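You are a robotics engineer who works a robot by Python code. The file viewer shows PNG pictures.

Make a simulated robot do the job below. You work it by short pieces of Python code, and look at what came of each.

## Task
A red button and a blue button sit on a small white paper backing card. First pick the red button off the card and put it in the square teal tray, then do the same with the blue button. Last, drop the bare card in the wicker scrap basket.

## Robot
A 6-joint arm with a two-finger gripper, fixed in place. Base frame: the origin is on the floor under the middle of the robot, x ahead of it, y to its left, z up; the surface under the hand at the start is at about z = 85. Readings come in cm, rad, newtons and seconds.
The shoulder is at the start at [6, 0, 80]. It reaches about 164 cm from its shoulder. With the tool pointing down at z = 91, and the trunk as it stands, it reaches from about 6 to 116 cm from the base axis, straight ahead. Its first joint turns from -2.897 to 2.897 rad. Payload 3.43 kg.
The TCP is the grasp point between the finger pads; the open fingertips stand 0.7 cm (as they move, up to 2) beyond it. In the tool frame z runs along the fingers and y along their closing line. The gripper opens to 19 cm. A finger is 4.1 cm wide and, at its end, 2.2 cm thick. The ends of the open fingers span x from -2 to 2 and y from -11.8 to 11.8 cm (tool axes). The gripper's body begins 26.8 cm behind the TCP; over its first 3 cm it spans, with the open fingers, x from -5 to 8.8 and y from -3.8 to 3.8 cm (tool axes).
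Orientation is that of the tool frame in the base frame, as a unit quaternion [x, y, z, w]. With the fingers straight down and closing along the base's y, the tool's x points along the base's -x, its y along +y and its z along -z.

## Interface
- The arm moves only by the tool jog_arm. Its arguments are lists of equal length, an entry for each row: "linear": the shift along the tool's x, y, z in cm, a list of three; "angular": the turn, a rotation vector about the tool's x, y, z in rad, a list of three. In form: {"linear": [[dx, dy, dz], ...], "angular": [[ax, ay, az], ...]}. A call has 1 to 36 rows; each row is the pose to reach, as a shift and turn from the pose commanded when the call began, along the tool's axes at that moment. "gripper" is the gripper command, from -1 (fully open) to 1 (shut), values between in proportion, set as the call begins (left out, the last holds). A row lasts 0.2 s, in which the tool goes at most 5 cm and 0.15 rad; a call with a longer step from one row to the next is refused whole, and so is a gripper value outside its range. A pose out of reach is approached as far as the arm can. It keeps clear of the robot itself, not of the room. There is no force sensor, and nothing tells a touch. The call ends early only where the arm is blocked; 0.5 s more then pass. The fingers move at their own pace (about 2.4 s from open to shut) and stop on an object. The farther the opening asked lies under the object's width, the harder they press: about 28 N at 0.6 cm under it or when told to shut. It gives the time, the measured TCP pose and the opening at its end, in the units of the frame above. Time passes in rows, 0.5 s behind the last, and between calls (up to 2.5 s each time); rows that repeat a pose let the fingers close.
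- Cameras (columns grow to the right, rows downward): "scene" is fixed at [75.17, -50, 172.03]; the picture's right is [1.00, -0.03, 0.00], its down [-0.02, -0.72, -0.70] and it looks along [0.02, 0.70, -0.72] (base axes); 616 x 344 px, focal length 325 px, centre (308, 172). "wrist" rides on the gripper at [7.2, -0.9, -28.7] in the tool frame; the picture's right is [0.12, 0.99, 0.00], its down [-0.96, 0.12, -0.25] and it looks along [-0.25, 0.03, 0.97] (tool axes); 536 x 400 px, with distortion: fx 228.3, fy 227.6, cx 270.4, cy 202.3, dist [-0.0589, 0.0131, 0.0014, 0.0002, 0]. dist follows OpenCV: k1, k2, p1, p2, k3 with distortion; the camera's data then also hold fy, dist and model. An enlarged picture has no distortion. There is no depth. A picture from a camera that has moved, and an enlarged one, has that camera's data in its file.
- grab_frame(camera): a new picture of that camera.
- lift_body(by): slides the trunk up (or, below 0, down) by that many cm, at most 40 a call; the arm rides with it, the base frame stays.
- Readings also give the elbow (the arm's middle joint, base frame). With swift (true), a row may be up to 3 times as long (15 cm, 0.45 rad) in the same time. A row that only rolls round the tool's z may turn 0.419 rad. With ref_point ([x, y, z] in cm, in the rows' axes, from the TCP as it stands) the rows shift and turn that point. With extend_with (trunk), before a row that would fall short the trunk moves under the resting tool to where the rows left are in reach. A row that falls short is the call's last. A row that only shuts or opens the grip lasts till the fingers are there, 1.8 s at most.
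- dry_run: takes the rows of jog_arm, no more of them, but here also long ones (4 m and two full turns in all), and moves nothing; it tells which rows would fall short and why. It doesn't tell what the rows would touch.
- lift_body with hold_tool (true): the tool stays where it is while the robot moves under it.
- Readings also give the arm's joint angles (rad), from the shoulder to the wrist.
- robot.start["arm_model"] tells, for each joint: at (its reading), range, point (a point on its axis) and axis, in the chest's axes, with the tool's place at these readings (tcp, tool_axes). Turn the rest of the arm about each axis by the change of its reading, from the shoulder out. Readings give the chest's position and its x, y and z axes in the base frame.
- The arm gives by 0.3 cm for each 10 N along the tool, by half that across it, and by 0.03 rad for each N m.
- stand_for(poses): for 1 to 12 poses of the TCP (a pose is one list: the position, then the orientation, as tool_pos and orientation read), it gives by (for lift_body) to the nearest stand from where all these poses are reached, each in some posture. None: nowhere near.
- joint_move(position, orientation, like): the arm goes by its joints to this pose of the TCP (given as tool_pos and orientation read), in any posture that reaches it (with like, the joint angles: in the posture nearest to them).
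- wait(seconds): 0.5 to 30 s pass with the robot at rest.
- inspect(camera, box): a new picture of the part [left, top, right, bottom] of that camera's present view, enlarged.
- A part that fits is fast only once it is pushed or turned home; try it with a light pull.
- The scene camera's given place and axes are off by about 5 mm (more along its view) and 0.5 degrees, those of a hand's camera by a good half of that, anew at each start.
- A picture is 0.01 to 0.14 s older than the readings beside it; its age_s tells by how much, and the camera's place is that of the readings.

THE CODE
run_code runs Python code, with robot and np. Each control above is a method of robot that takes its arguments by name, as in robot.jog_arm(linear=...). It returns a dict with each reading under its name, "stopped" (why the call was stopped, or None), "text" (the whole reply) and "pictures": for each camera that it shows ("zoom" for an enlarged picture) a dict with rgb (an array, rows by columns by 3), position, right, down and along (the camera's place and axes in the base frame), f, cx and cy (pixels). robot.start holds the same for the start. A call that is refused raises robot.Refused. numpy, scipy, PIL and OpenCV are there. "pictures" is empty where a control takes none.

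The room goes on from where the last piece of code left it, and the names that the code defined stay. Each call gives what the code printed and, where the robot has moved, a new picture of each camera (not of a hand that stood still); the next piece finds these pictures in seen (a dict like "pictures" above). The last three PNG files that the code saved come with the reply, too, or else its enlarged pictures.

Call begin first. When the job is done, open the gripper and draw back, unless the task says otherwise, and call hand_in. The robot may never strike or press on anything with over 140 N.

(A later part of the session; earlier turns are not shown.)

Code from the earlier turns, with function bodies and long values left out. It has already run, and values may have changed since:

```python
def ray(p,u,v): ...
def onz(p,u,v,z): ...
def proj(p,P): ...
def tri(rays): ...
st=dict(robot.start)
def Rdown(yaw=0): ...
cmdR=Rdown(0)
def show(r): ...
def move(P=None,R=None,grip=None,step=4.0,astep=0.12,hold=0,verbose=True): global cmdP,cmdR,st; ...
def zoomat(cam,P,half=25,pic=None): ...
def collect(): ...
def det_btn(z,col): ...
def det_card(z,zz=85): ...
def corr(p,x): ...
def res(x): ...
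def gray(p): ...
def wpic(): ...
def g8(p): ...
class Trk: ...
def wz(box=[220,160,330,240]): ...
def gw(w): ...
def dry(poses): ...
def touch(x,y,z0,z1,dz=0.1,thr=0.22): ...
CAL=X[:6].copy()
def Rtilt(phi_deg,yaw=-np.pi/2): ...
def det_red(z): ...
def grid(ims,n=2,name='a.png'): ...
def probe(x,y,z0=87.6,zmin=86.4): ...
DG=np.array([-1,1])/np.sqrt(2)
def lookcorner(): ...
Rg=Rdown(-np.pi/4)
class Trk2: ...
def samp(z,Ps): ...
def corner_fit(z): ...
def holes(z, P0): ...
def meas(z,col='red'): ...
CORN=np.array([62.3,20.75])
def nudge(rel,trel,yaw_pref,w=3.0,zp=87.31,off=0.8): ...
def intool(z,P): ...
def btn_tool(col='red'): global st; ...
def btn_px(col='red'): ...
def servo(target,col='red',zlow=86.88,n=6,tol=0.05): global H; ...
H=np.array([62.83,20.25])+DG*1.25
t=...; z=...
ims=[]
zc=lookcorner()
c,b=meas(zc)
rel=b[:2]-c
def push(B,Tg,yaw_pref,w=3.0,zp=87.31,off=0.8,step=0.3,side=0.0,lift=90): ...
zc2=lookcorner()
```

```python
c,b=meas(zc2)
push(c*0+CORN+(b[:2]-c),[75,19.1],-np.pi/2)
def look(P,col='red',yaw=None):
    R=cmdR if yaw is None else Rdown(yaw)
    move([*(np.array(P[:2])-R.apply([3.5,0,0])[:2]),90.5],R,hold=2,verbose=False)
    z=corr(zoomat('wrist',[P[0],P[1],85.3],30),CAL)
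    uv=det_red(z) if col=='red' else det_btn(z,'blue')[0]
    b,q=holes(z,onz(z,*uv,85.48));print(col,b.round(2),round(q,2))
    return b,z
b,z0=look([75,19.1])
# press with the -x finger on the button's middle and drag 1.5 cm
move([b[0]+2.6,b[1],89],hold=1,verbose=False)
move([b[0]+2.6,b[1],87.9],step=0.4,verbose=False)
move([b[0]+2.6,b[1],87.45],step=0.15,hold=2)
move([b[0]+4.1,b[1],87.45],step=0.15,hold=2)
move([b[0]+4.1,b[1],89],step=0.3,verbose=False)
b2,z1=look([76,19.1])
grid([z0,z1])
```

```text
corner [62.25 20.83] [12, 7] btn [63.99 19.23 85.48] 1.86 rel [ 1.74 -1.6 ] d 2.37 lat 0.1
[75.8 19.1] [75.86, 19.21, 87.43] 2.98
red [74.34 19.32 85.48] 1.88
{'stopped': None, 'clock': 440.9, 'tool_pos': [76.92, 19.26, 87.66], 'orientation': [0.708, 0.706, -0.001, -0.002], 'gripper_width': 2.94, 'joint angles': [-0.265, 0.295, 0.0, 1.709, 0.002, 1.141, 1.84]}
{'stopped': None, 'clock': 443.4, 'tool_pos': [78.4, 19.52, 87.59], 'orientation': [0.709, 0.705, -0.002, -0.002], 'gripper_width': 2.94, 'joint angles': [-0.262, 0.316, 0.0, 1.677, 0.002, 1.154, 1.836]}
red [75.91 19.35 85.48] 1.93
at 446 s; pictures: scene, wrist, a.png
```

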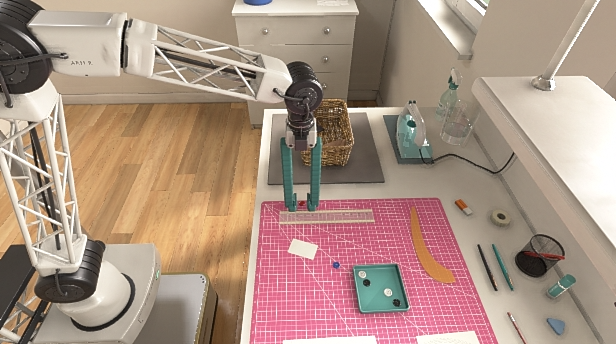

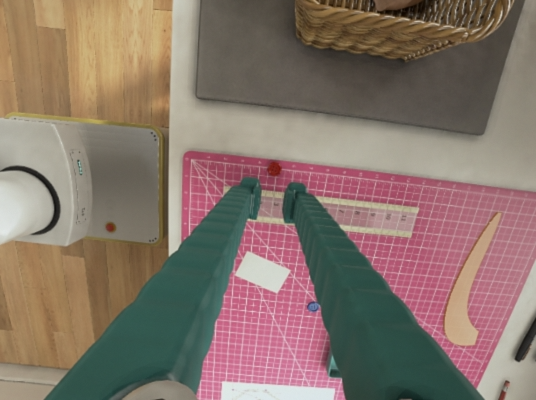

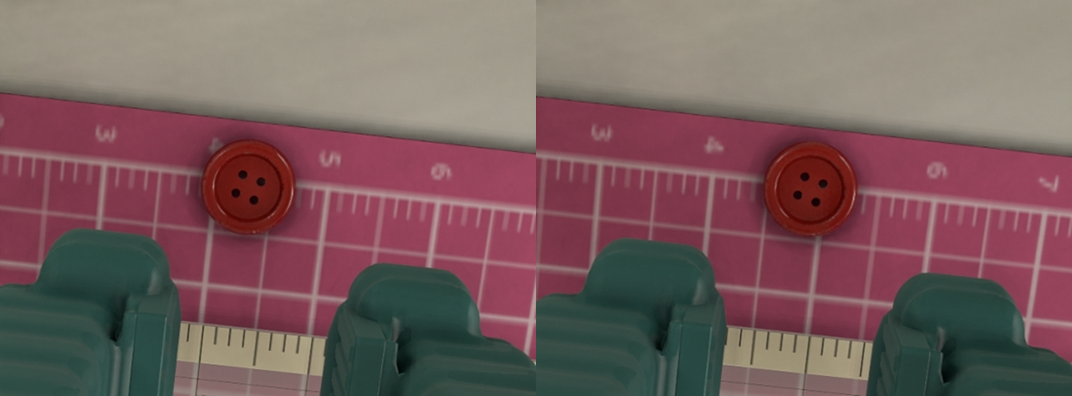

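```python
def sim2d(keys,L0,muf,mum,ex,ez,alpha,rb=0.03,t=0.33,D=2.07,dt=2.5e-4,rec=None):
    # keys: list of (duration, hand x, hand z, opening); hand = midpoint of the two tip centres; origin = top of mat edge
    N=len(L0);r=1.1;hw=D/2-rb;ht=t/2-rb;m=2e-4;I=m*(D*D/16+t*t/12);k=160.;c=0.08;step=0.305
    p=np.stack([L0-D/2,np.full(N,t/2)]);th=np.zeros(N);v=np.zeros((2,N));om=np.zeros(N)
    K=[np.stack([np.broadcast_to(np.array(q,float),(N,)) for q in kk[1:]]) for kk in keys]
    h=K[0][:2]+np.stack([ex,ez]);hv=np.zeros((2,N));w=K[0][2].copy();wv=np.zeros(N)
    e=np.stack([np.cos(alpha),-np.sin(alpha)])*np.ones(N)
    ft=np.zeros((9,N));out=[];fmax=np.zeros(N)
    def ground(P,rad):
        x,z=P
        dx=np.maximum(x,0);dz=np.maximum(z,0);d=np.hypot(dx,dz)
        ins=(x<=0)&(z<=0);side=ins&(x>z)
        n=np.where(ins,np.where(side,np.array([[1.],[0]]),np.array([[0.],[1]])),np.stack([dx,dz])/(d+1e-12))
        pen=np.where(ins,rad-np.maximum(x,z),rad-d)
        return pen,n,rad-(z+step)
    def fr(i,pen,vn,vt,mu):
        fn=np.where(pen>0,np.maximum(k*pen-c*vn,0),0)
        ft[i]=np.clip(ft[i]-k*vt*dt,-mu*fn,mu*fn)
        return fn,np.clip(ft[i]-0.5*c*vt,-mu*fn,mu*fn)
    ftab=np.zeros((6,N));ft=np.zeros((15,N))
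    for j in range(1,len(keys)):
        n_=int(keys[j][0]/dt)
        for s in range(n_):
            cm=K[j-1]+(K[j]-K[j-1])*(s+1)/n_
            cs,sn=np.cos(th),np.sin(th);F=np.zeros((2,N));F[1]-=m*981;Tq=np.zeros(N)
            Fh=np.stack([67*(cm[0]+ex-h[0])-0.9*hv[0],33*(cm[1]+ez-h[1])-0.7*hv[1]]);Fw=np.clip(47*(cm[2]-w),-28,28)-0.8*wv
            for i in range(3):
                sg=(1,-1,0)[i]
                C=h+sg*e*(w/2+r) if i<2 else np.zeros((2,N));Cv=hv+sg*e*wv/2 if i<2 else 0
                d=C-p;lx=cs*d[0]+sn*d[1];lz=-sn*d[0]+cs*d[1]
                qx=np.abs(lx)-hw;qz=np.abs(lz)-ht;ox=np.maximum(qx,0);oz=np.maximum(qz,0);dd=np.hypot(ox,oz);ins=dd<1e-9
                nx=np.where(ins,qx>qz,ox/(dd+1e-12))*np.sign(lx);nz=np.where(ins,qx<=qz,oz/(dd+1e-12))*np.sign(lz)
                dist=np.where(ins,np.maximum(qx,qz),dd)-rb
                n=-np.stack([cs*nx-sn*nz,sn*nx+cs*nz]);a=d+n*dist
                rv=v+np.stack([-om*a[1],om*a[0]])-Cv;tg=np.stack([-n[1],n[0]])
                fn,f2=fr(i,(r if i<2 else 0)-dist,(rv*n).sum(0),(rv*tg).sum(0),muf if i<2 else mum)
                f=n*fn+tg*f2;F+=f;Tq+=a[0]*f[1]-a[1]*f[0];fmax=np.maximum(fmax,fn)
                if i<2:
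                    pen,n,pt=ground(C,r);g=n*np.maximum(2*k*pen,0);g[1]+=np.maximum(2*k*pt,0)
                    Fh+=g-f;Fw+=sg*((g-f)*e).sum(0)/2
            for i,(sx,sz) in enumerate([(1,1),(1,-1),(-1,1),(-1,-1)]):
                a=np.stack([cs*sx*hw-sn*sz*ht,sn*sx*hw+cs*sz*ht]);pen,n,pt=ground(p+a,rb)
                tb=pt>pen;pen=np.where(tb,pt,pen);n=np.where(tb,np.array([[0.],[1]]),n);a=a-n*rb
                rv=v+np.stack([-om*a[1],om*a[0]]);tg=np.stack([-n[1],n[0]])
                fn,f2=fr(3+i,pen,(rv*n).sum(0),(rv*tg).sum(0),mum)
                f=n*fn+tg*f2;F+=f;Tq+=a[0]*f[1]-a[1]*f[0]
            v+=F/m*dt;om+=Tq/I*dt;p+=v*dt;th+=om*dt;hv+=Fh/4e-3*dt;h+=hv*dt;wv+=Fw/2e-3*dt;w+=wv*dt
        out.append(np.stack([p[0],p[1],-np.degrees(th),h[0],h[1],w]))
    return np.array(out),fmax
import itertools,time
def mkkeys(alpha,w,rho,psi0=5,psi1=58):
    def hand(X,Z,w): return (X-np.cos(alpha)*(w/2+1.1),Z+np.sin(alpha)*(w/2+1.1))
    ks=[(0,*hand(rho*np.sin(np.radians(psi0)),1.7,w),w)]
    for ps in np.linspace(psi0,psi1,6): ks.append((0.2,*hand(rho*np.sin(np.radians(ps)),rho*np.cos(np.radians(ps)),w),w))
    hx,hz=ks[-1][1:3]
    ks+=[(0.2,hx,hz,w-0.5),(0.25,hx+0.45,hz+0.1,w-0.5),(0.3,hx+0.55,hz+0.2,0.15),(0.4,hx+0.55,hz+2,0.15)]
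    return ks
G=np.array(list(itertools.product([0.5,0.7],[(0.35,0.25),(0.5,0.4),(0.9,0.5)].__len__()*[0] and [0,1,2],[-0.1,0,0.1],[-0.08,0.08],[1.2,1.35])))
mf=np.array([0.35,0.5,0.9])[G[:,1].astype(int)];mm=np.array([0.25,0.4,0.5])[G[:,1].astype(int)]
al=np.radians(6.0)*np.ones(len(G))
t0=time.time();o,fm=sim2d(mkkeys(al,1.35,G[:,4]),G[:,0],mf,mm,G[:,2],G[:,3],al);print(time.time()-t0)
for i in range(len(G)): print(G[i],o[:,2,i].round(0).astype(int),o[-1,:2,i].round(2),round(fm[i]))
```

```text
15.779436826705933
[ 0.5   0.   -0.1  -0.08  1.2 ] [ 2 11 19 18 19 21 19 22 17 16] [0.16 0.13] 17
[ 0.5   0.   -0.1  -0.08  1.35] [ 1 13 20 19 20 21 21 23 24 15] [0.2  0.12] 14
[ 0.5   0.   -0.1   0.08  1.2 ] [ 1 11 21 18 19 20 19 22 17 16] [0.16 0.13] 13
[ 0.5   0.   -0.1   0.08  1.35] [ 0  8 22 20 21 22 24 26 32 13] [0.35 0.09] 9
[ 0.5   0.    0.   -0.08  1.2 ] [ 3 17 21 21 23 25 25 27 32 14] [0.32 0.09] 15
[ 0.5   0.    0.   -0.08  1.35] [ 2 17 21 21 23 25 27 28 34 12] [0.44 0.07] 12
[0.5  0.   0.   0.08 1.2 ] [ 2 16 22 21 22 23 24 26 32 14] [0.31 0.09] 12
[0.5  0.   0.   0.08 1.35] [ 0  6 18 22 23 25 29 30 33 12] [0.43 0.07] 8
[ 0.5   0.    0.1  -0.08  1.2 ] [ 8 21 23 25 27 29 31 33 40 12] [0.46 0.07] 16
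[ 0.5   0.    0.1  -0.08  1.35] [ 5 21 23 24 25 28 31 32 40 11] [0.56 0.06] 15
[0.5  0.   0.1  0.08 1.2 ] [ 5 19 23 23 24 26 30 31 34 13] [0.41 0.08] 10
[0.5  0.   0.1  0.08 1.35] [ 0  5 13 22 23 25 29 31 33 12] [0.53 0.06] 8
[ 0.5   1.   -0.1  -0.08  1.2 ] [ 2 13 21 21 22 24 21 25 30 16] [0.14 0.13] 17
[ 0.5   1.   -0.1  -0.08  1.35] [ 1 14 21 21 22 24 22 24 29 14] [0.27 0.1 ] 14
[ 0.5   1.   -0.1   0.08  1.2 ] [ 1 13 21 20 21 23 20 23 28 16] [0.15 0.13] 13
[ 0.5   1.   -0.1   0.08  1.35] [ 0  9 22 24 25 26 26 28 35 14] [0.29 0.1 ] 11
[ 0.5   1.    0.   -0.08  1.2 ] [ 3 18 22 24 26 28 25 28 33 14] [0.25 0.11] 16
[ 0.5   1.    0.   -0.08  1.35] [ 2 18 23 24 25 27 26 28 34 13] [0.39 0.08] 14
[0.5  1.   0.   0.08 1.2 ] [ 2 17 23 23 24 26 23 26 32 15] [0.21 0.11] 12
[0.5  1.   0.   0.08 1.35] [ 0  7 18 27 28 29 31 33 42 15] [0.24 0.11] 13
[ 0.5   1.    0.1  -0.08  1.2 ] [ 8 22 26 27 29 32 30 31 38 14] [0.24 0.11] 18
[ 0.5   1.    0.1  -0.08  1.35] [ 5 23 26 26 28 32 30 32 40 14] [0.3 0.1] 17
[0.5  1.   0.1  0.08 1.2 ] [ 4 21 25 26 27 29 29 30 37 14] [0.24 0.11] 13
[0.5  1.   0.1  0.08 1.35] [ 0  5 13 22 28 32 32 34 43 14] [0.29 0.1 ] 14
[ 0.5   2.   -0.1  -0.08  1.2 ] [ 2 14 22 19 18 17 15 15 13 14] [0.32 0.09] 17
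[ 0.5   2.   -0.1  -0.08  1.35] [ 1 15 21 18 16 16 14 13 12 12] [0.44 0.07] 15
[ 0.5   2.   -0.1   0.08  1.2 ] [ 1 14 22 19 17 16 15 14 12 14] [0.33 0.09] 14
[ 0.5   2.   -0.1   0.08  1.35] [ 0 13 22 18 16 15 14 13 12 13] [0.42 0.07] 11
[ 0.5   2.    0.   -0.08  1.2 ] [ 3 19 23 21 19 18 17 15 14 14] [0.32 0.09] 16
[ 0.5   2.    0.   -0.08  1.35] [ 2 20 22 18 17 16 15 14 12 12] [0.44 0.07] 14
[0.5  2.   0.   0.08 1.2 ] [ 2 18 23 19 18 17 15 14 13 13] [0.33 0.09] 13
[0.5  2.   0.   0.08 1.35] [ 0  8 22 18 16 16 15 13 12 13] [0.39 0.08] 11
[ 0.5   2.    0.1  -0.08  1.2 ] [ 8 24 25 22 20 20 18 21 23 13] [0.37 0.08] 15
[ 0.5   2.    0.1  -0.08  1.35] [ 5 25 23 19 17 17 16 14 12 12] [0.45 0.07] 14
[0.5  2.   0.1  0.08 1.2 ] [ 4 22 24 20 18 18 16 14 13 13] [0.33 0.09] 12
[0.5  2.   0.1  0.08 1.35] [ 0  5 13 22 24 31 25 26 33 13] [0.39 0.08] 12
[ 0.7   0.   -0.1  -0.08  1.2 ] [ 2 12 16 14 14 15 13 16 15 16] [0.15 0.13] 18
[ 0.7   0.   -0.1  -0.08  1.35] [ 1 13 16 14 15 16 14 16 15 15] [0.2  0.12] 15
[ 0.7   0.   -0.1   0.08  1.2 ] [ 1 12 17 14 14 15 13 15 16 16] [0.15 0.13] 14
[ 0.7   0.   -0.1   0.08  1.35] [ 0 10 18 16 16 17 17 19 15 15] [0.2  0.12] 11
[ 0.7   0.    0.   -0.08  1.2 ] [ 4 17 17 16 17 18 17 19 16 15] [0.18 0.12] 17
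[ 0.7   0.    0.   -0.08  1.35] [ 3 18 16 17 17 19 19 20 14 14] [0.28 0.1 ] 14
[0.7  0.   0.   0.08 1.2 ] [ 2 16 17 16 17 18 17 19 15 15] [0.18 0.12] 13
[0.7  0.   0.   0.08 1.35] [ 0  8 20 19 20 21 24 25 31 12] [0.44 0.07] 8
[ 0.7   0.    0.1  -0.08  1.2 ] [ 8 20 18 19 20 22 22 24 29 13] [0.4  0.08] 15
[ 0.7   0.    0.1  -0.08  1.35] [ 6 21 18 19 20 22 24 25 30 12] [0.53 0.06] 11
[0.7  0.   0.1  0.08 1.2 ] [ 6 20 18 18 19 20 21 23 14 14] [0.26 0.1 ] 11
[0.7  0.   0.1  0.08 1.35] [ 0  6 14 20 21 22 27 27 33 12] [0.54 0.06] 8
[ 0.7   1.   -0.1  -0.08  1.2 ] [ 2 13 17 16 17 18 16 19 17 17] [0.1  0.14] 17
[ 0.7   1.   -0.1  -0.08  1.35] [ 1 15 16 17 17 19 17 19 16 15] [0.2  0.12] 15
[ 0.7   1.   -0.1   0.08  1.2 ] [ 1 13 17 16 17 17 16 18 16 17] [0.1  0.14] 14
[ 0.7   1.   -0.1   0.08  1.35] [ 0 13 19 18 19 20 18 20 24 15] [0.2  0.12] 10
[ 0.7   1.    0.   -0.08  1.2 ] [ 4 18 18 19 20 22 19 22 26 14] [0.25 0.11] 16
[ 0.7   1.    0.   -0.08  1.35] [ 3 20 18 19 20 22 20 22 26 13] [0.4  0.08] 13
[0.7  1.   0.   0.08 1.2 ] [ 2 17 18 18 19 20 18 20 24 14] [0.26 0.1 ] 13
[0.7  1.   0.   0.08 1.35] [ 0  8 20 23 23 25 26 28 34 13] [0.37 0.08] 10
[ 0.7   1.    0.1  -0.08  1.2 ] [ 8 21 21 22 23 25 23 25 30 13] [0.34 0.09] 15
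[ 0.7   1.    0.1  -0.08  1.35] [ 5 22 21 21 23 25 24 26 32 12] [0.46 0.07] 13
[0.7  1.   0.1  0.08 1.2 ] [ 4 22 20 21 22 23 22 24 29 13] [0.35 0.09] 11
[0.7  1.   0.1  0.08 1.35] [ 0  6 14 22 24 27 28 30 37 13] [0.41 0.08] 11
[ 0.7   2.   -0.1  -0.08  1.2 ] [ 2 14 17 15 14 14 12 12 11 12] [0.52 0.06] 18
[ 0.7   2.   -0.1  -0.08  1.35] [ 1 16 17 15 13 13 12 11 10 11] [0.64 0.05] 15
[ 0.7   2.   -0.1   0.08  1.2 ] [ 1 14 17 15 14 13 12 12 11 12] [0.52 0.06] 14
[ 0.7   2.   -0.1   0.08  1.35] [ 0 14 17 14 13 13 12 11 10 11] [0.62 0.05] 12
[ 0.7   2.    0.   -0.08  1.2 ] [ 4 19 18 16 15 15 13 13 12 12] [0.52 0.06] 17
[ 0.7   2.    0.   -0.08  1.35] [ 3 21 17 15 14 13 12 12 11 11] [0.64 0.05] 15
[0.7  2.   0.   0.08 1.2 ] [ 2 19 18 16 14 14 13 12 11 12] [0.53 0.06] 13
[0.7  2.   0.   0.08 1.35] [ 0  9 22 17 16 15 14 13 12 12] [0.43 0.07] 11
[ 0.7   2.    0.1  -0.08  1.2 ] [ 8 22 19 17 16 15 14 13 12 12] [0.52 0.06] 17
[ 0.7   2.    0.1  -0.08  1.35] [ 5 22 18 15 14 14 13 12 11 11] [0.64 0.04] 14
[0.7  2.   0.1  0.08 1.2 ] [ 4 23 18 16 15 14 13 12 11 12] [0.53 0.06] 13
[0.7  2.   0.1  0.08 1.35] [ 0  6 14 22 24 30 24 26 32 13] [0.41 0.08] 12
at 446 s; pictures: none, as the robot has not moved
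```

```python
import shutil,os,importlib.util
print([ (k,shutil.which(k)) for k in ['gcc','cc','clang','g++','tcc']], os.cpu_count())
print([ (k,importlib.util.find_spec(k) is not None) for k in ['numba','matplotlib']])
```

```text
[('gcc', None), ('cc', None), ('clang', None), ('g++', None), ('tcc', None)] 2
[('numba', False), ('matplotlib', False)]
at 446 s; pictures: none, as the robot has not moved
```

```python
b=b2.copy()
def px(col='red',box=[240,178,304,226]):
    z=wz(box);uv=det_red(z) if col=='red' else det_btn(z,'blue')[0]
    bb,q=holes(z,onz(z,*uv,85.48));return proj(z,bb),z
hx=b[0]+1.0
move([hx,b[1],89],hold=1,verbose=False)
move([hx,b[1],87.75],step=0.4,hold=1,verbose=False)
ims=[]
def rep(n):
    uv,z=px();ims.append(z);print(n,uv.round(1),st['tool_pos'],st['gripper_width'],st['clock'])
rep('above')
move([hx,b[1],87.28],step=0.15,hold=0,verbose=False);rep('pressed')
st=robot.wait(seconds=3);rep('3 s later')
move([hx-1,b[1],87.28],step=0.15,hold=0,verbose=False);rep('dragged back')
move([hx,b[1],87.28],step=0.15,hold=0,verbose=False);rep('dragged on')
move([hx,b[1],88.2],step=0.2,hold=0,verbose=False);rep('lifted')
grid(ims,3)
```

```text
above [215.4 161.5] [76.93, 19.39, 87.65] 2.94 448.1
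pressed [215.6 159.2] [76.9, 19.38, 87.43] 2.94 448.9
3 s later [215.8 159.5] [76.9, 19.39, 87.41] 2.94 452.0
dragged back [257.8 161. ] [76.04, 19.33, 87.22] 2.94 453.7
dragged on [221.8 164.1] [76.84, 19.38, 87.32] 2.94 455.4
lifted [215.4 153.6] [77.02, 19.37, 88.04] 2.94 456.7
at 457 s; pictures: scene, wrist, a.png
```

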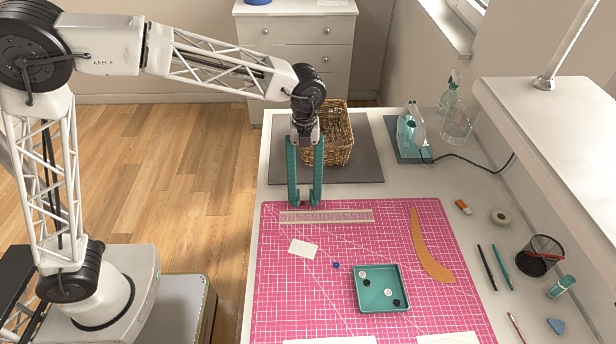

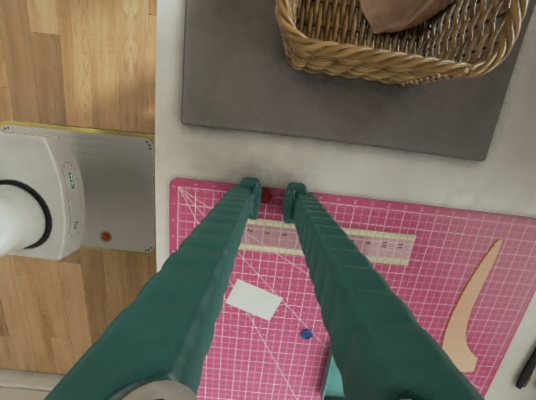

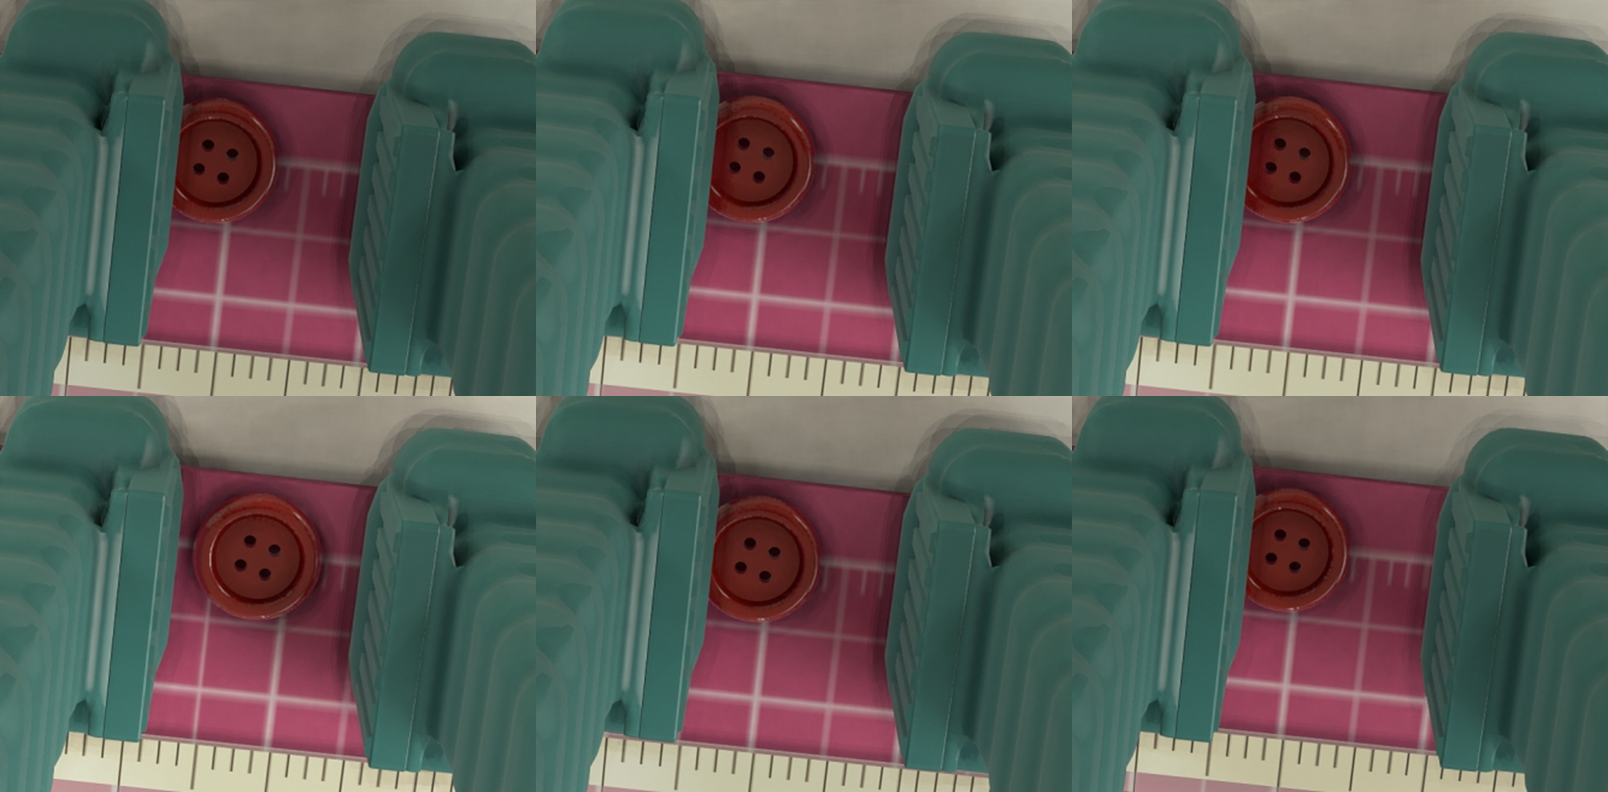

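```python
BOX=[240,178,304,226]
def toolxy(uv):
    d=np.array(uv)-np.array([251.5,270.1])
    return np.array([-1.49-(d[1]*0.993-d[0]*0.115)/58.0,-0.08+(d[0]*0.993+d[1]*0.115)/60.0])
H=np.array([b[0]+0.05,b[1]])
move([*H,88.2],grip=gw(2.0),hold=1,verbose=False)
ims=[]
for w in [1.38,1.3,1.22,1.12]:
    move([*H,87.6],grip=gw(1.9),step=0.3,hold=1,verbose=False)
    move([*H,87.31],step=0.15,hold=1,verbose=False)
    uv0,z=px();z0=st['tool_pos'][2]
    move(grip=gw(w),hold=1,verbose=False)
    uv1,z=px();a=(st['tool_pos'][2],st['gripper_width']);ims.append(z)
    move([*H,88.3],step=0.35,hold=0,verbose=False)
    uv2,z=px();ims.append(z)
    print(w,'z0',z0,'closed',a,'lifted',st['gripper_width'],uv0.round(1),uv1.round(1),uv2.round(1),st['clock'])
    if abs(uv2[1]-uv1[1])<4: print('held?');break
grid(ims,4)
```

```text
1.38 z0 87.4 closed (87.4, 1.37) lifted 1.37 [275.2 168.9] [264.3 169.7] [269.5 154.6] 461.1
1.3 z0 87.28 closed (87.45, 1.24) lifted 1.24 [265.4 169.9] [267.3 169. ] [265.4 157.9] 464.7
1.22 z0 87.24 closed (87.47, 1.25) lifted 1.25 [265.4 169.3] [266.4 167.2] [269.6 152.6] 468.2
1.12 z0 87.31 closed (87.4, 1.14) lifted 1.14 [263.9 165.6] [266.  165.9] [267.6 156.4] 472.2
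at 472 s; pictures: scene, wrist
```

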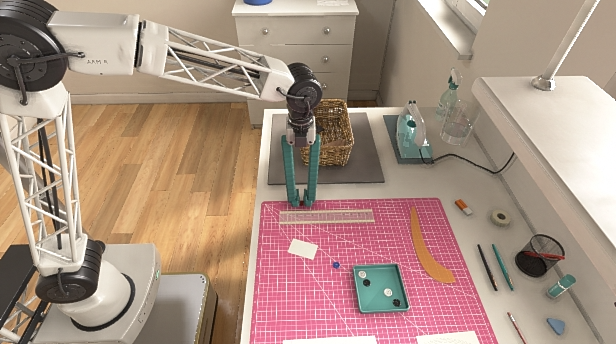

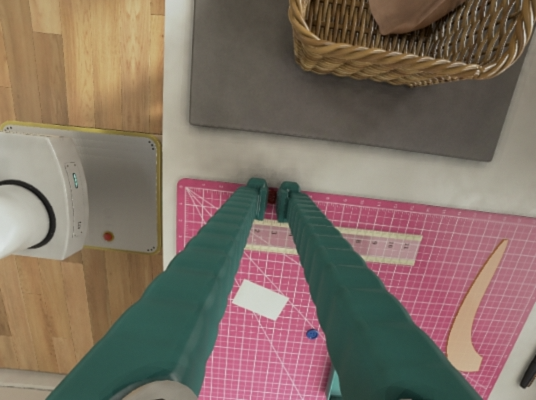

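```python
move([*H,88.4],grip=gw(3.0),hold=1,verbose=False)
def where(col='red',zb=85.48):
    z=wz([232,172,312,232]);uv=det_red(z) if col=='red' else det_btn(z,'blue')[0]
    bb,q=holes(z,onz(z,*uv,zb));return bb,z
def pxg(col='red'):
    # button centre in the tool frame, straight from the picture; height is taken from the readings
    bb,z=where(col);M=np.array([z['right'],z['down'],z['along']])
    pc=M@(bb-z['position'])
    return pc,bb,z
for xt in [0,-0.8,-1.15,-1.45]:
    pc,bb,z=pxg()
    Hh=np.array([bb[0]+1.47+1.035-0.66,bb[1]-xt])
    move([*Hh,88.2],hold=1,verbose=False);move([*Hh,87.8],step=0.2,hold=1,verbose=False)
    move([*Hh,87.33],step=0.15,verbose=False)
    p0,b0,z=pxg();z0=st['tool_pos'][2]
    move([Hh[0]-0.9,Hh[1],87.33],step=0.15,verbose=False)
    p1,b1,z=pxg();z1=st['tool_pos'][2]
    print(xt,'in tool',intool(z,b0).round(2) if 0 else '', 'cam',p0[:2].round(2),p1[:2].round(2),'slip',(p1[0]-p0[0]).round(2),'z',z0,z1,'btn',b0[:2].round(2),b1[:2].round(2))
    move([Hh[0]-0.9,Hh[1],88.3],step=0.25,verbose=False)
    move([b1[0],b1[1],88.3],hold=1,verbose=False)
```

```text
0 in tool  cam [-0.81 -0.29] [-0.78 -1.08] slip 0.03 z 87.7 87.57 btn [76.72 19.17] [75.81 19.94]
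-0.8 in tool  cam [-1.21  0.36] [-1.17  0.35] slip 0.04 z 87.66 87.57 btn [75.42 19.38] [74.69 19.53]
-1.15 in tool  cam [-1.12  0.61] [-0.72  0.91] slip 0.39 z 87.5 87.41 btn [74.36 19.43] [74.01 19.08]
-1.45 in tool  cam [-1.41  1.4 ] [-1.17  1.75] slip 0.24 z 87.68 87.46 btn [74.22 19.04] [73.6 18.7]
at 498 s; pictures: scene, wrist, 726_zoom.png, 730_zoom.png, 732_zoom.png
```

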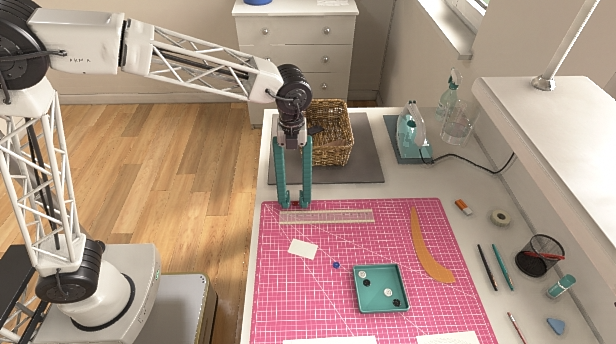

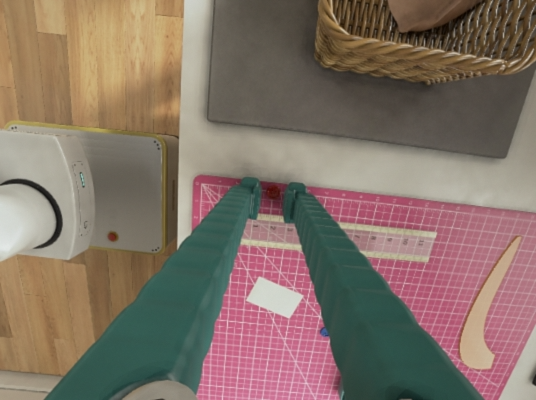

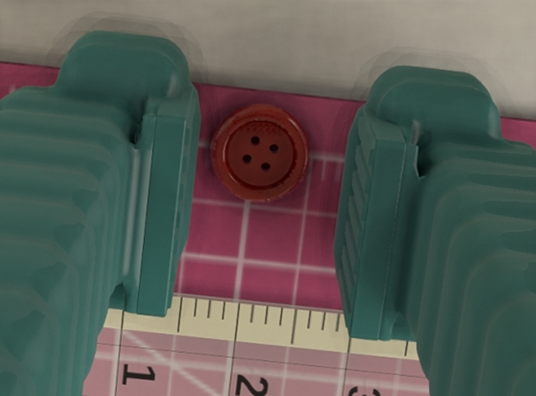

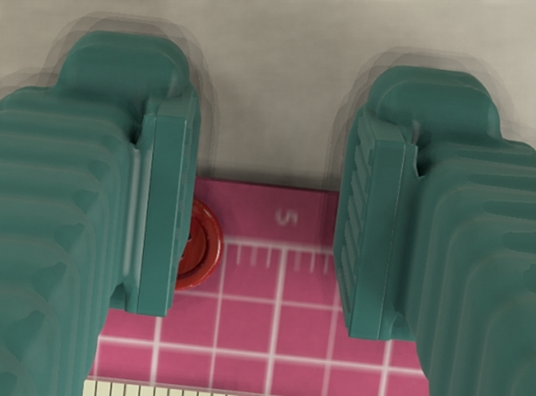

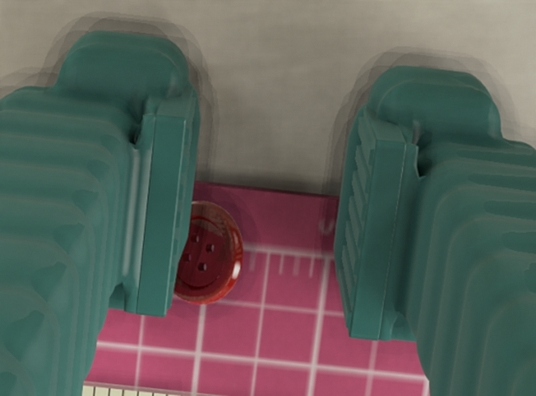

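```python
move(grip=gw(2.6),hold=1,verbose=False)
bb,z=where();print(bb)
H=np.array([bb[0]+0.36,bb[1]])
move([*H,88.2],grip=gw(1.6),hold=2,verbose=False)
move([*H,87.75],step=0.2,hold=1,verbose=False)
ims=[wz(BOX)]
move([*H,87.25],step=0.15);ims.append(wz(BOX))
for i in range(4):
    H=H+np.array([-0.15,0])
    move([*H,87.25]);ims.append(wz(BOX))
grid(ims,3)
```

```text
[73.69790805 19.58227278 85.48      ]
{'stopped': None, 'clock': 501.6, 'tool_pos': [74.08, 19.72, 87.48], 'orientation': [0.709, 0.706, 0.001, -0.002], 'gripper_width': 1.58, 'joint angles': [-0.279, 0.258, 0.0, 1.768, 0.003, 1.114, 1.854]}
{'stopped': None, 'clock': 502.2, 'tool_pos': [73.9, 19.62, 87.34], 'orientation': [0.709, 0.706, 0.001, -0.001], 'gripper_width': 1.58, 'joint angles': [-0.281, 0.257, 0.0, 1.772, 0.003, 1.112, 1.854]}
{'stopped': None, 'clock': 502.6, 'tool_pos': [73.9, 19.67, 87.31], 'orientation': [0.709, 0.706, 0.001, -0.001], 'gripper_width': 1.58, 'joint angles': [-0.281, 0.255, 0.0, 1.775, 0.003, 1.11, 1.855]}
{'stopped': None, 'clock': 503.0, 'tool_pos': [73.59, 19.69, 87.35], 'orientation': [0.709, 0.706, 0.001, 0.0], 'gripper_width': 1.58, 'joint angles': [-0.283, 0.253, 0.0, 1.777, 0.002, 1.108, 1.855]}
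{'stopped': None, 'clock': 503.5, 'tool_pos': [73.44, 19.67, 87.36], 'orientation': [0.709, 0.706, 0.001, 0.0], 'gripper_width': 1.58, 'joint angles': [-0.283, 0.251, 0.0, 1.782, 0.002, 1.107, 1.857]}
at 504 s; pictures: scene, wrist, a.png
```

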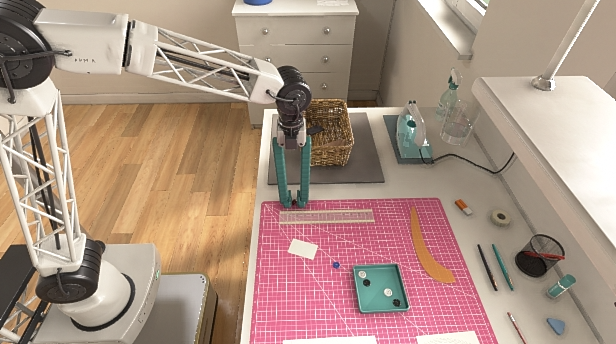

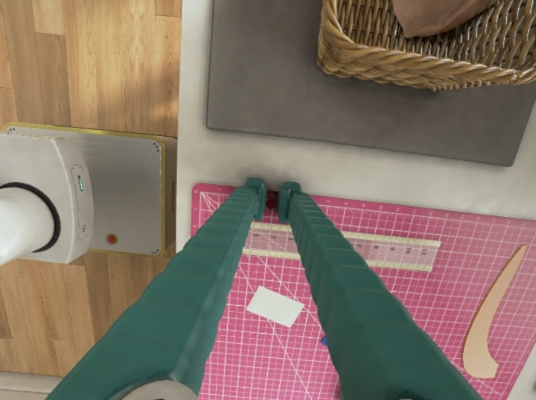

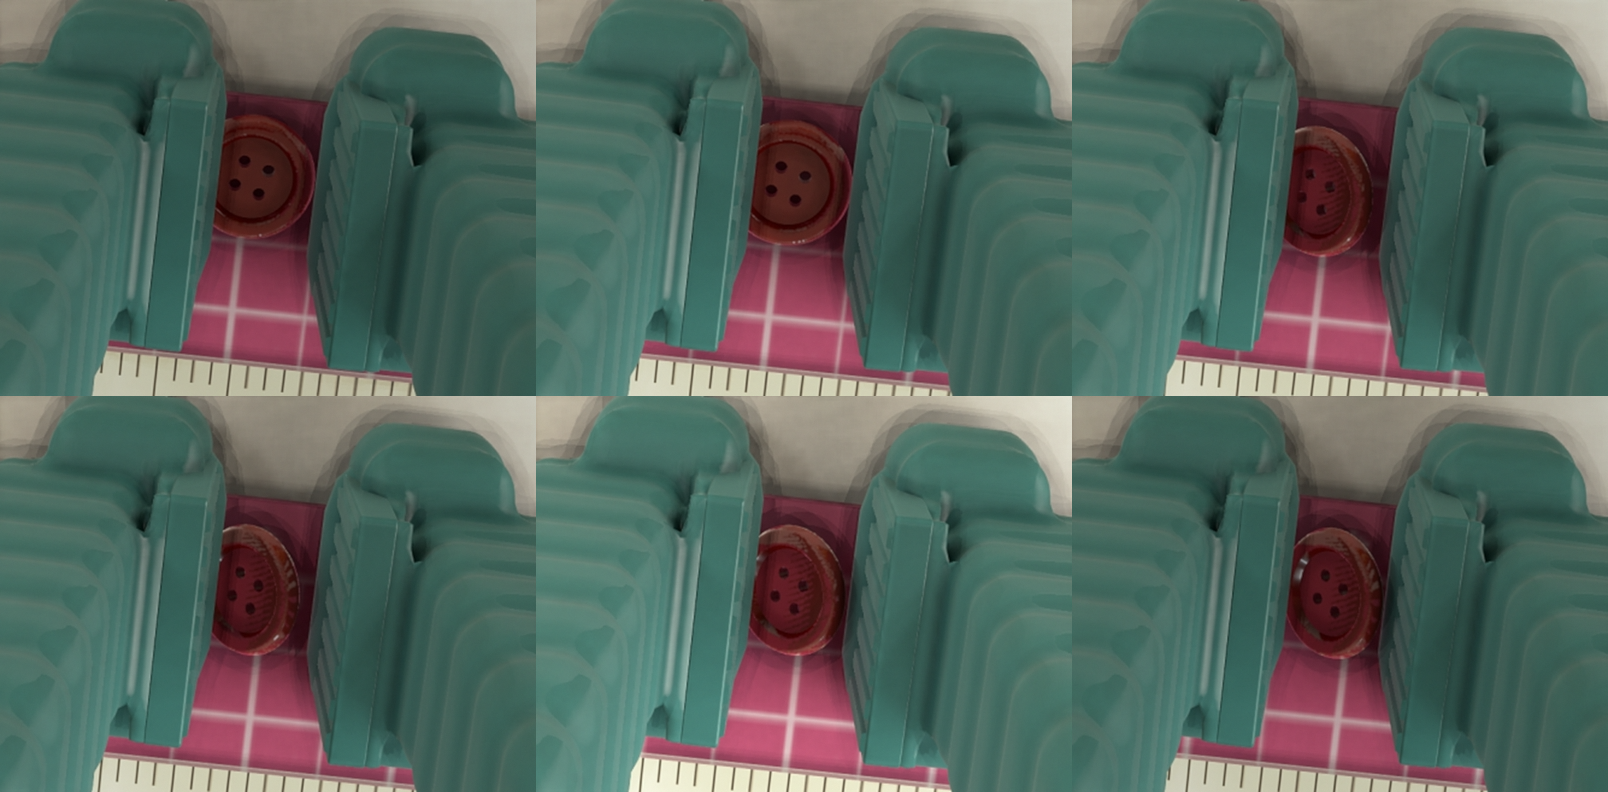

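```python
BZ=[250,186,296,220]
ims=[wz(BZ)]
for i in range(3):
    H=H+np.array([-0.15,0])
    move([*H,87.25]);ims.append(wz(BZ))
ims.append(zoomat('scene',[73,19.6,86],12))
grid(ims,3)
```

```text
{'stopped': None, 'clock': 504.0, 'tool_pos': [73.31, 19.76, 87.3], 'orientation': [0.709, 0.706, 0.001, 0.0], 'gripper_width': 1.58, 'joint angles': [-0.283, 0.25, 0.0, 1.784, 0.002, 1.107, 1.857]}
{'stopped': None, 'clock': 504.6, 'tool_pos': [73.14, 19.63, 87.22], 'orientation': [0.709, 0.706, 0.002, -0.001], 'gripper_width': 1.58, 'joint angles': [-0.283, 0.248, 0.0, 1.787, 0.003, 1.105, 1.857]}
{'stopped': None, 'clock': 505.1, 'tool_pos': [73.05, 19.63, 87.28], 'orientation': [0.709, 0.706, 0.001, 0.0], 'gripper_width': 1.51, 'joint angles': [-0.284, 0.244, 0.0, 1.791, 0.002, 1.103, 1.857]}
at 505 s; pictures: scene, wrist, a.png
```

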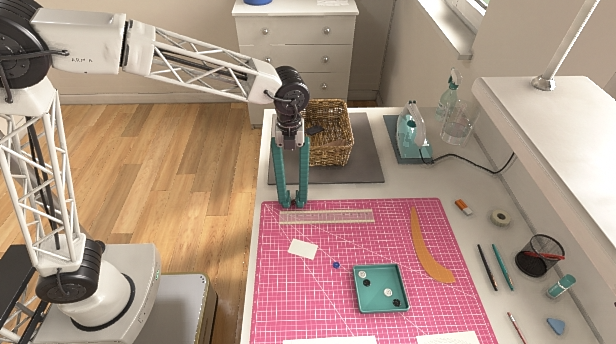

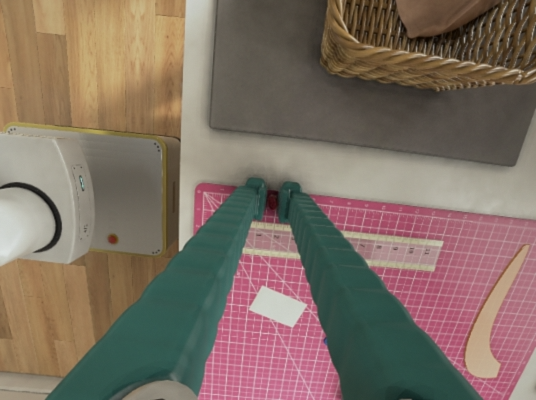

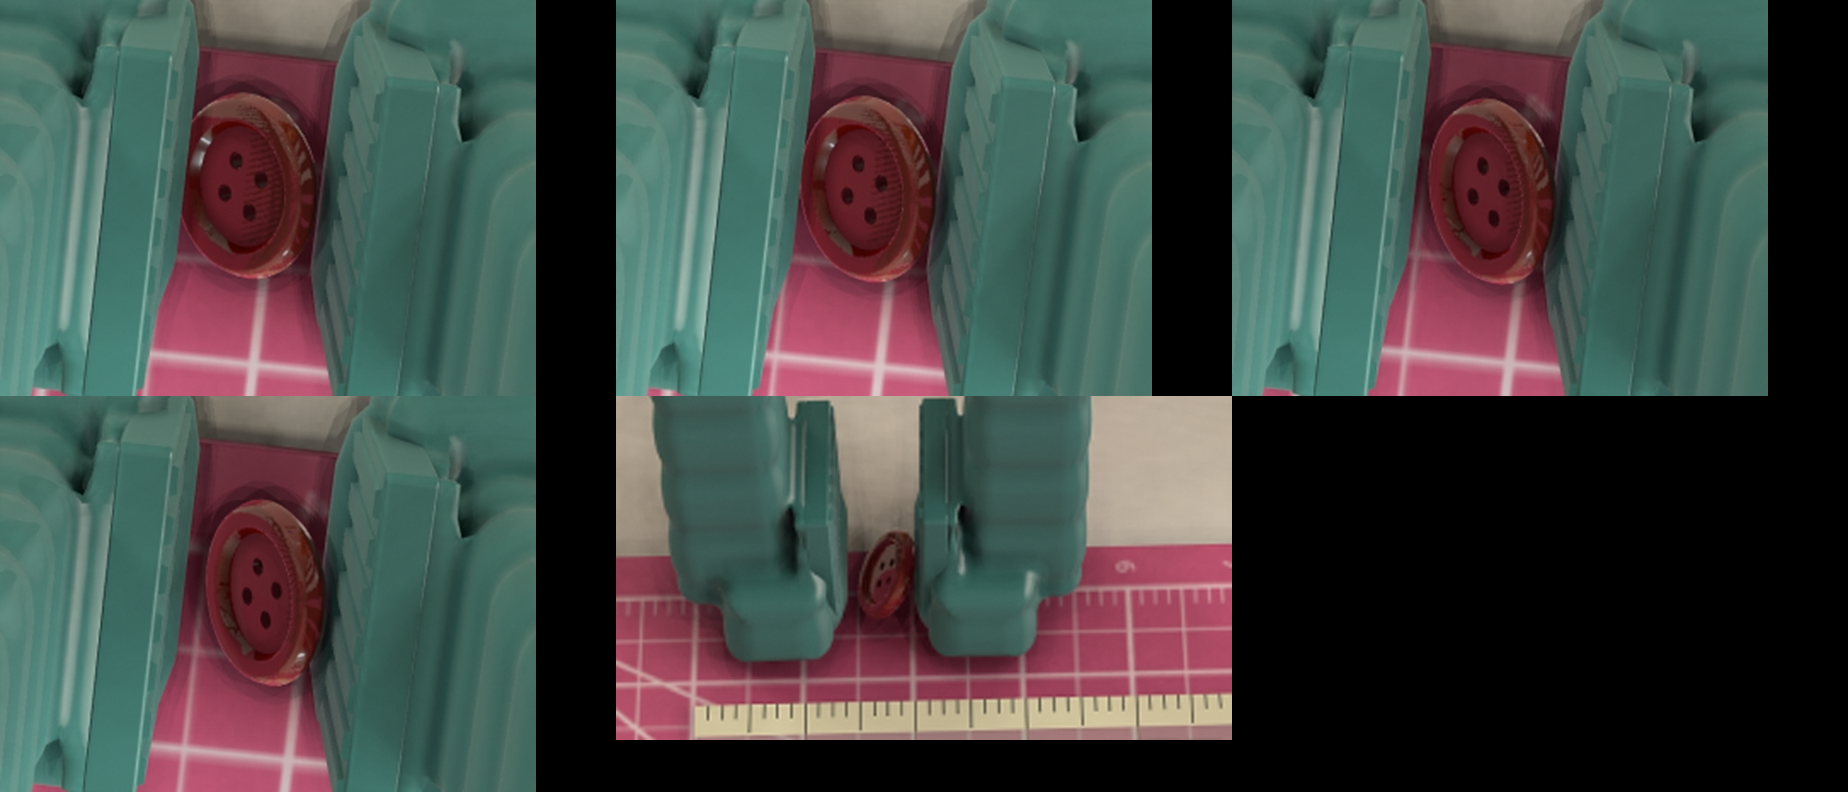

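```python
ims=[]
for i in range(2):
    H=H+np.array([-0.13,0])
    move([*H,87.3+0.05*i]);ims.append(wz(BZ))
move(grip=gw(0.85),hold=1);ims.append(wz(BZ))
ims.append(zoomat('scene',[73,19.6,86],12))
grid(ims,2)
```

```text
{'stopped': None, 'clock': 505.7, 'tool_pos': [72.87, 19.66, 87.38], 'orientation': [0.709, 0.706, 0.002, -0.001], 'gripper_width': 1.54, 'joint angles': [-0.284, 0.244, 0.0, 1.792, 0.002, 1.105, 1.857]}
{'stopped': None, 'clock': 506.1, 'tool_pos': [72.8, 19.57, 87.28], 'orientation': [0.709, 0.706, 0.002, -0.001], 'gripper_width': 1.54, 'joint angles': [-0.284, 0.243, 0.0, 1.794, 0.003, 1.103, 1.859]}
{'stopped': None, 'clock': 507.1, 'tool_pos': [72.66, 19.62, 87.28], 'orientation': [0.709, 0.706, 0.002, -0.001], 'gripper_width': 0.91, 'joint angles': [-0.286, 0.241, 0.0, 1.796, 0.002, 1.103, 1.859]}
at 507 s; pictures: scene, wrist, a.png
```

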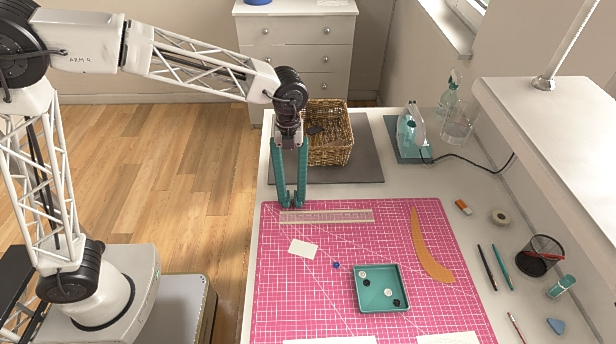

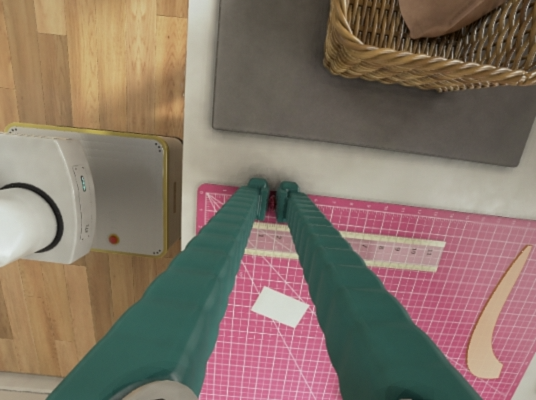

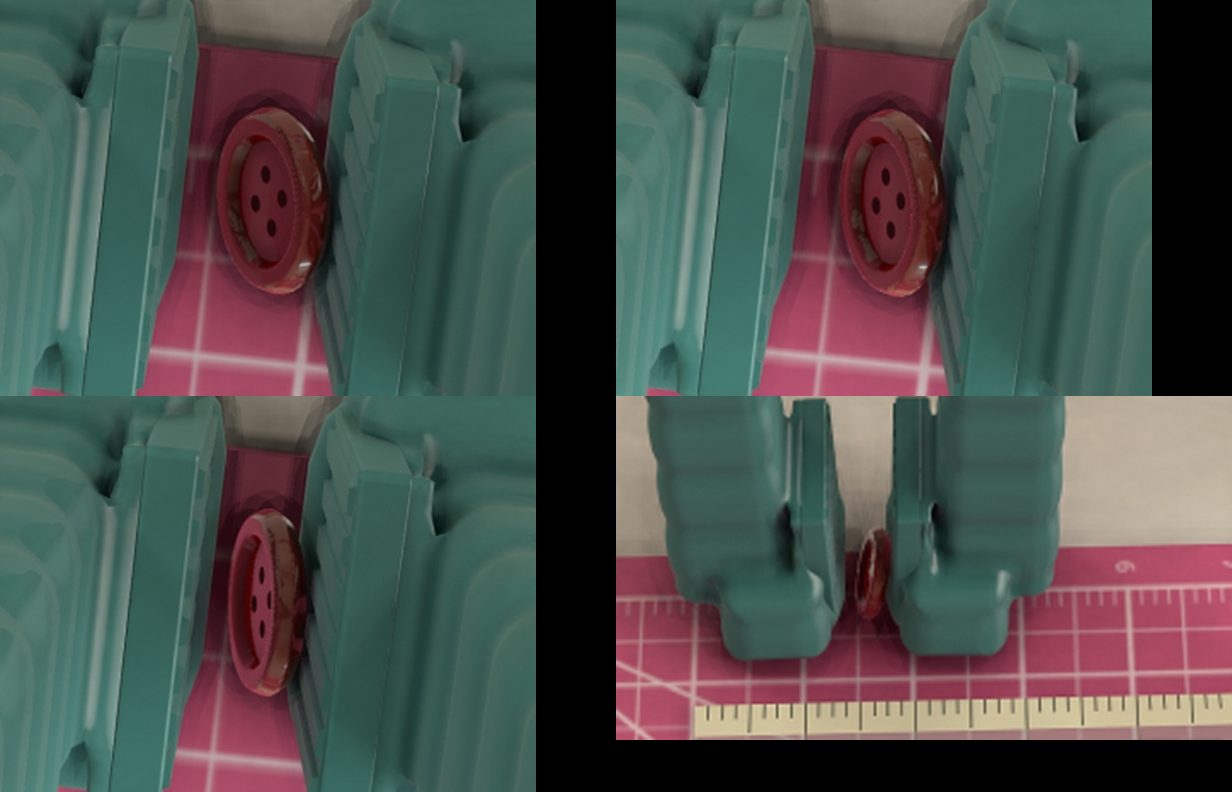

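```python
ims=[]
move(grip=gw(0.1),hold=2);ims.append(wz(BZ))
move([*H,89.3],step=0.4,hold=2);ims.append(wz(BZ))
ims.append(zoomat('scene',[73,19.6,87],12))
grid(ims,2)
```

```text
{'stopped': None, 'clock': 508.5, 'tool_pos': [72.69, 19.66, 87.25], 'orientation': [0.709, 0.706, 0.001, 0.0], 'gripper_width': 0.36, 'joint angles': [-0.284, 0.241, 0.0, 1.796, 0.002, 1.103, 1.859]}
{'stopped': None, 'clock': 510.0, 'tool_pos': [72.72, 19.58, 89.31], 'orientation': [0.709, 0.706, 0.001, 0.0], 'gripper_width': 0.36, 'joint angles': [-0.284, 0.232, 0.0, 1.768, 0.002, 1.14, 1.859]}
at 510 s; pictures: scene, wrist, a.png
```

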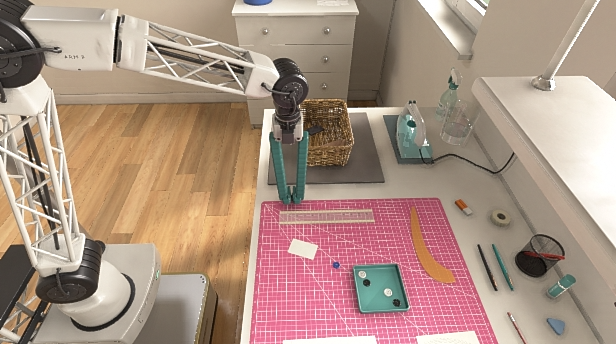

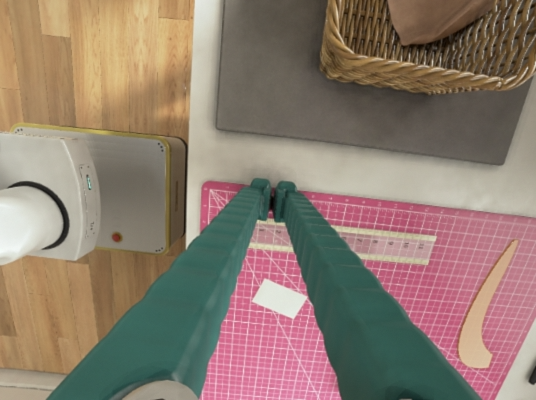

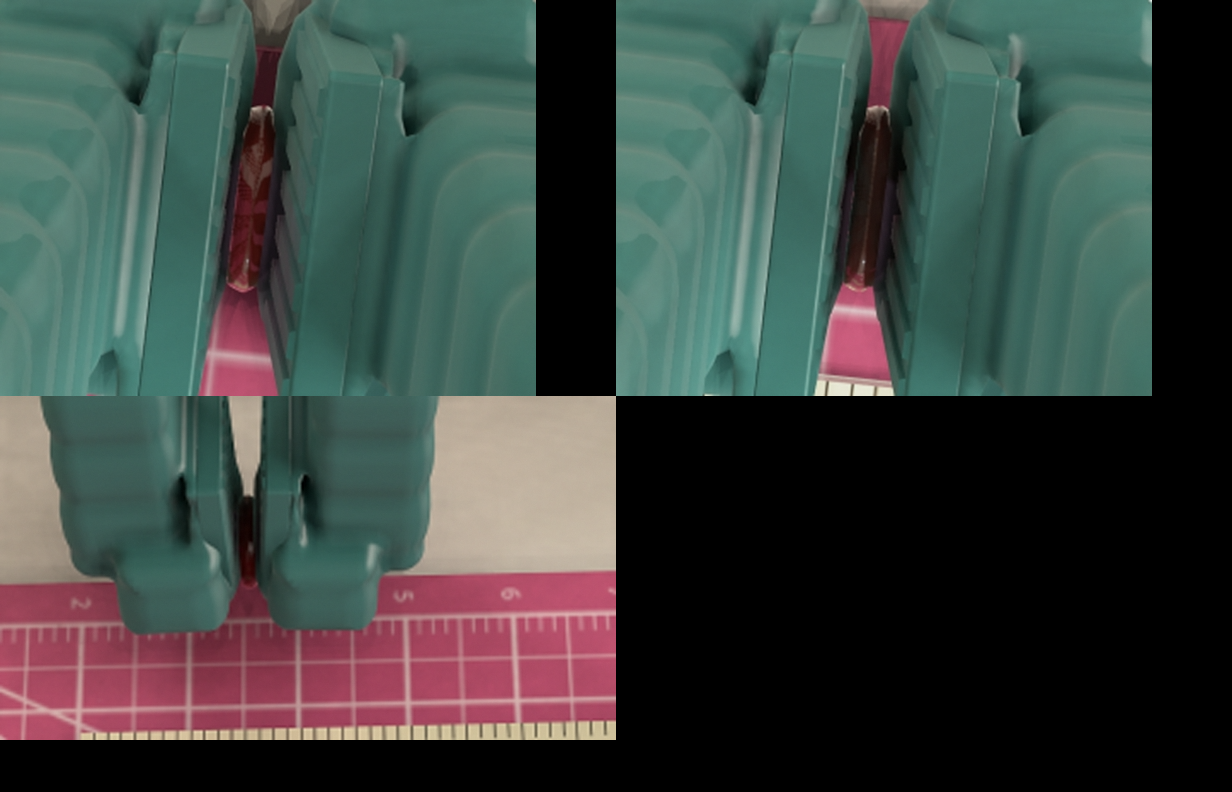

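```python
move([*H,96],step=1.5,verbose=False)
move([96,-22,96],Rdown(-np.pi/2),step=2.5,hold=3)
za=corr(zoomat('wrist',[96,-11,86],52),CAL)
move([86,-18,97],step=2.5,hold=3)
zb=corr(zoomat('wrist',[96,-11,86],52),CAL)
grid([za,zb])
```

```text
{'stopped': None, 'clock': 516.2, 'tool_pos': [96.04, -21.86, 96.04], 'orientation': [0.709, 0.706, 0.001, 0.0], 'gripper_width': 0.36, 'joint angles': [0.239, 0.552, 0.0, 1.117, 0.002, 1.471, 1.335]}
{'stopped': None, 'clock': 517.9, 'tool_pos': [85.91, -18.03, 96.83], 'orientation': [0.709, 0.706, 0.001, -0.002], 'gripper_width': 0.36, 'joint angles': [0.223, 0.38, 0.0, 1.389, 0.003, 1.372, 1.351]}
at 518 s; pictures: scene, wrist, a.png
```

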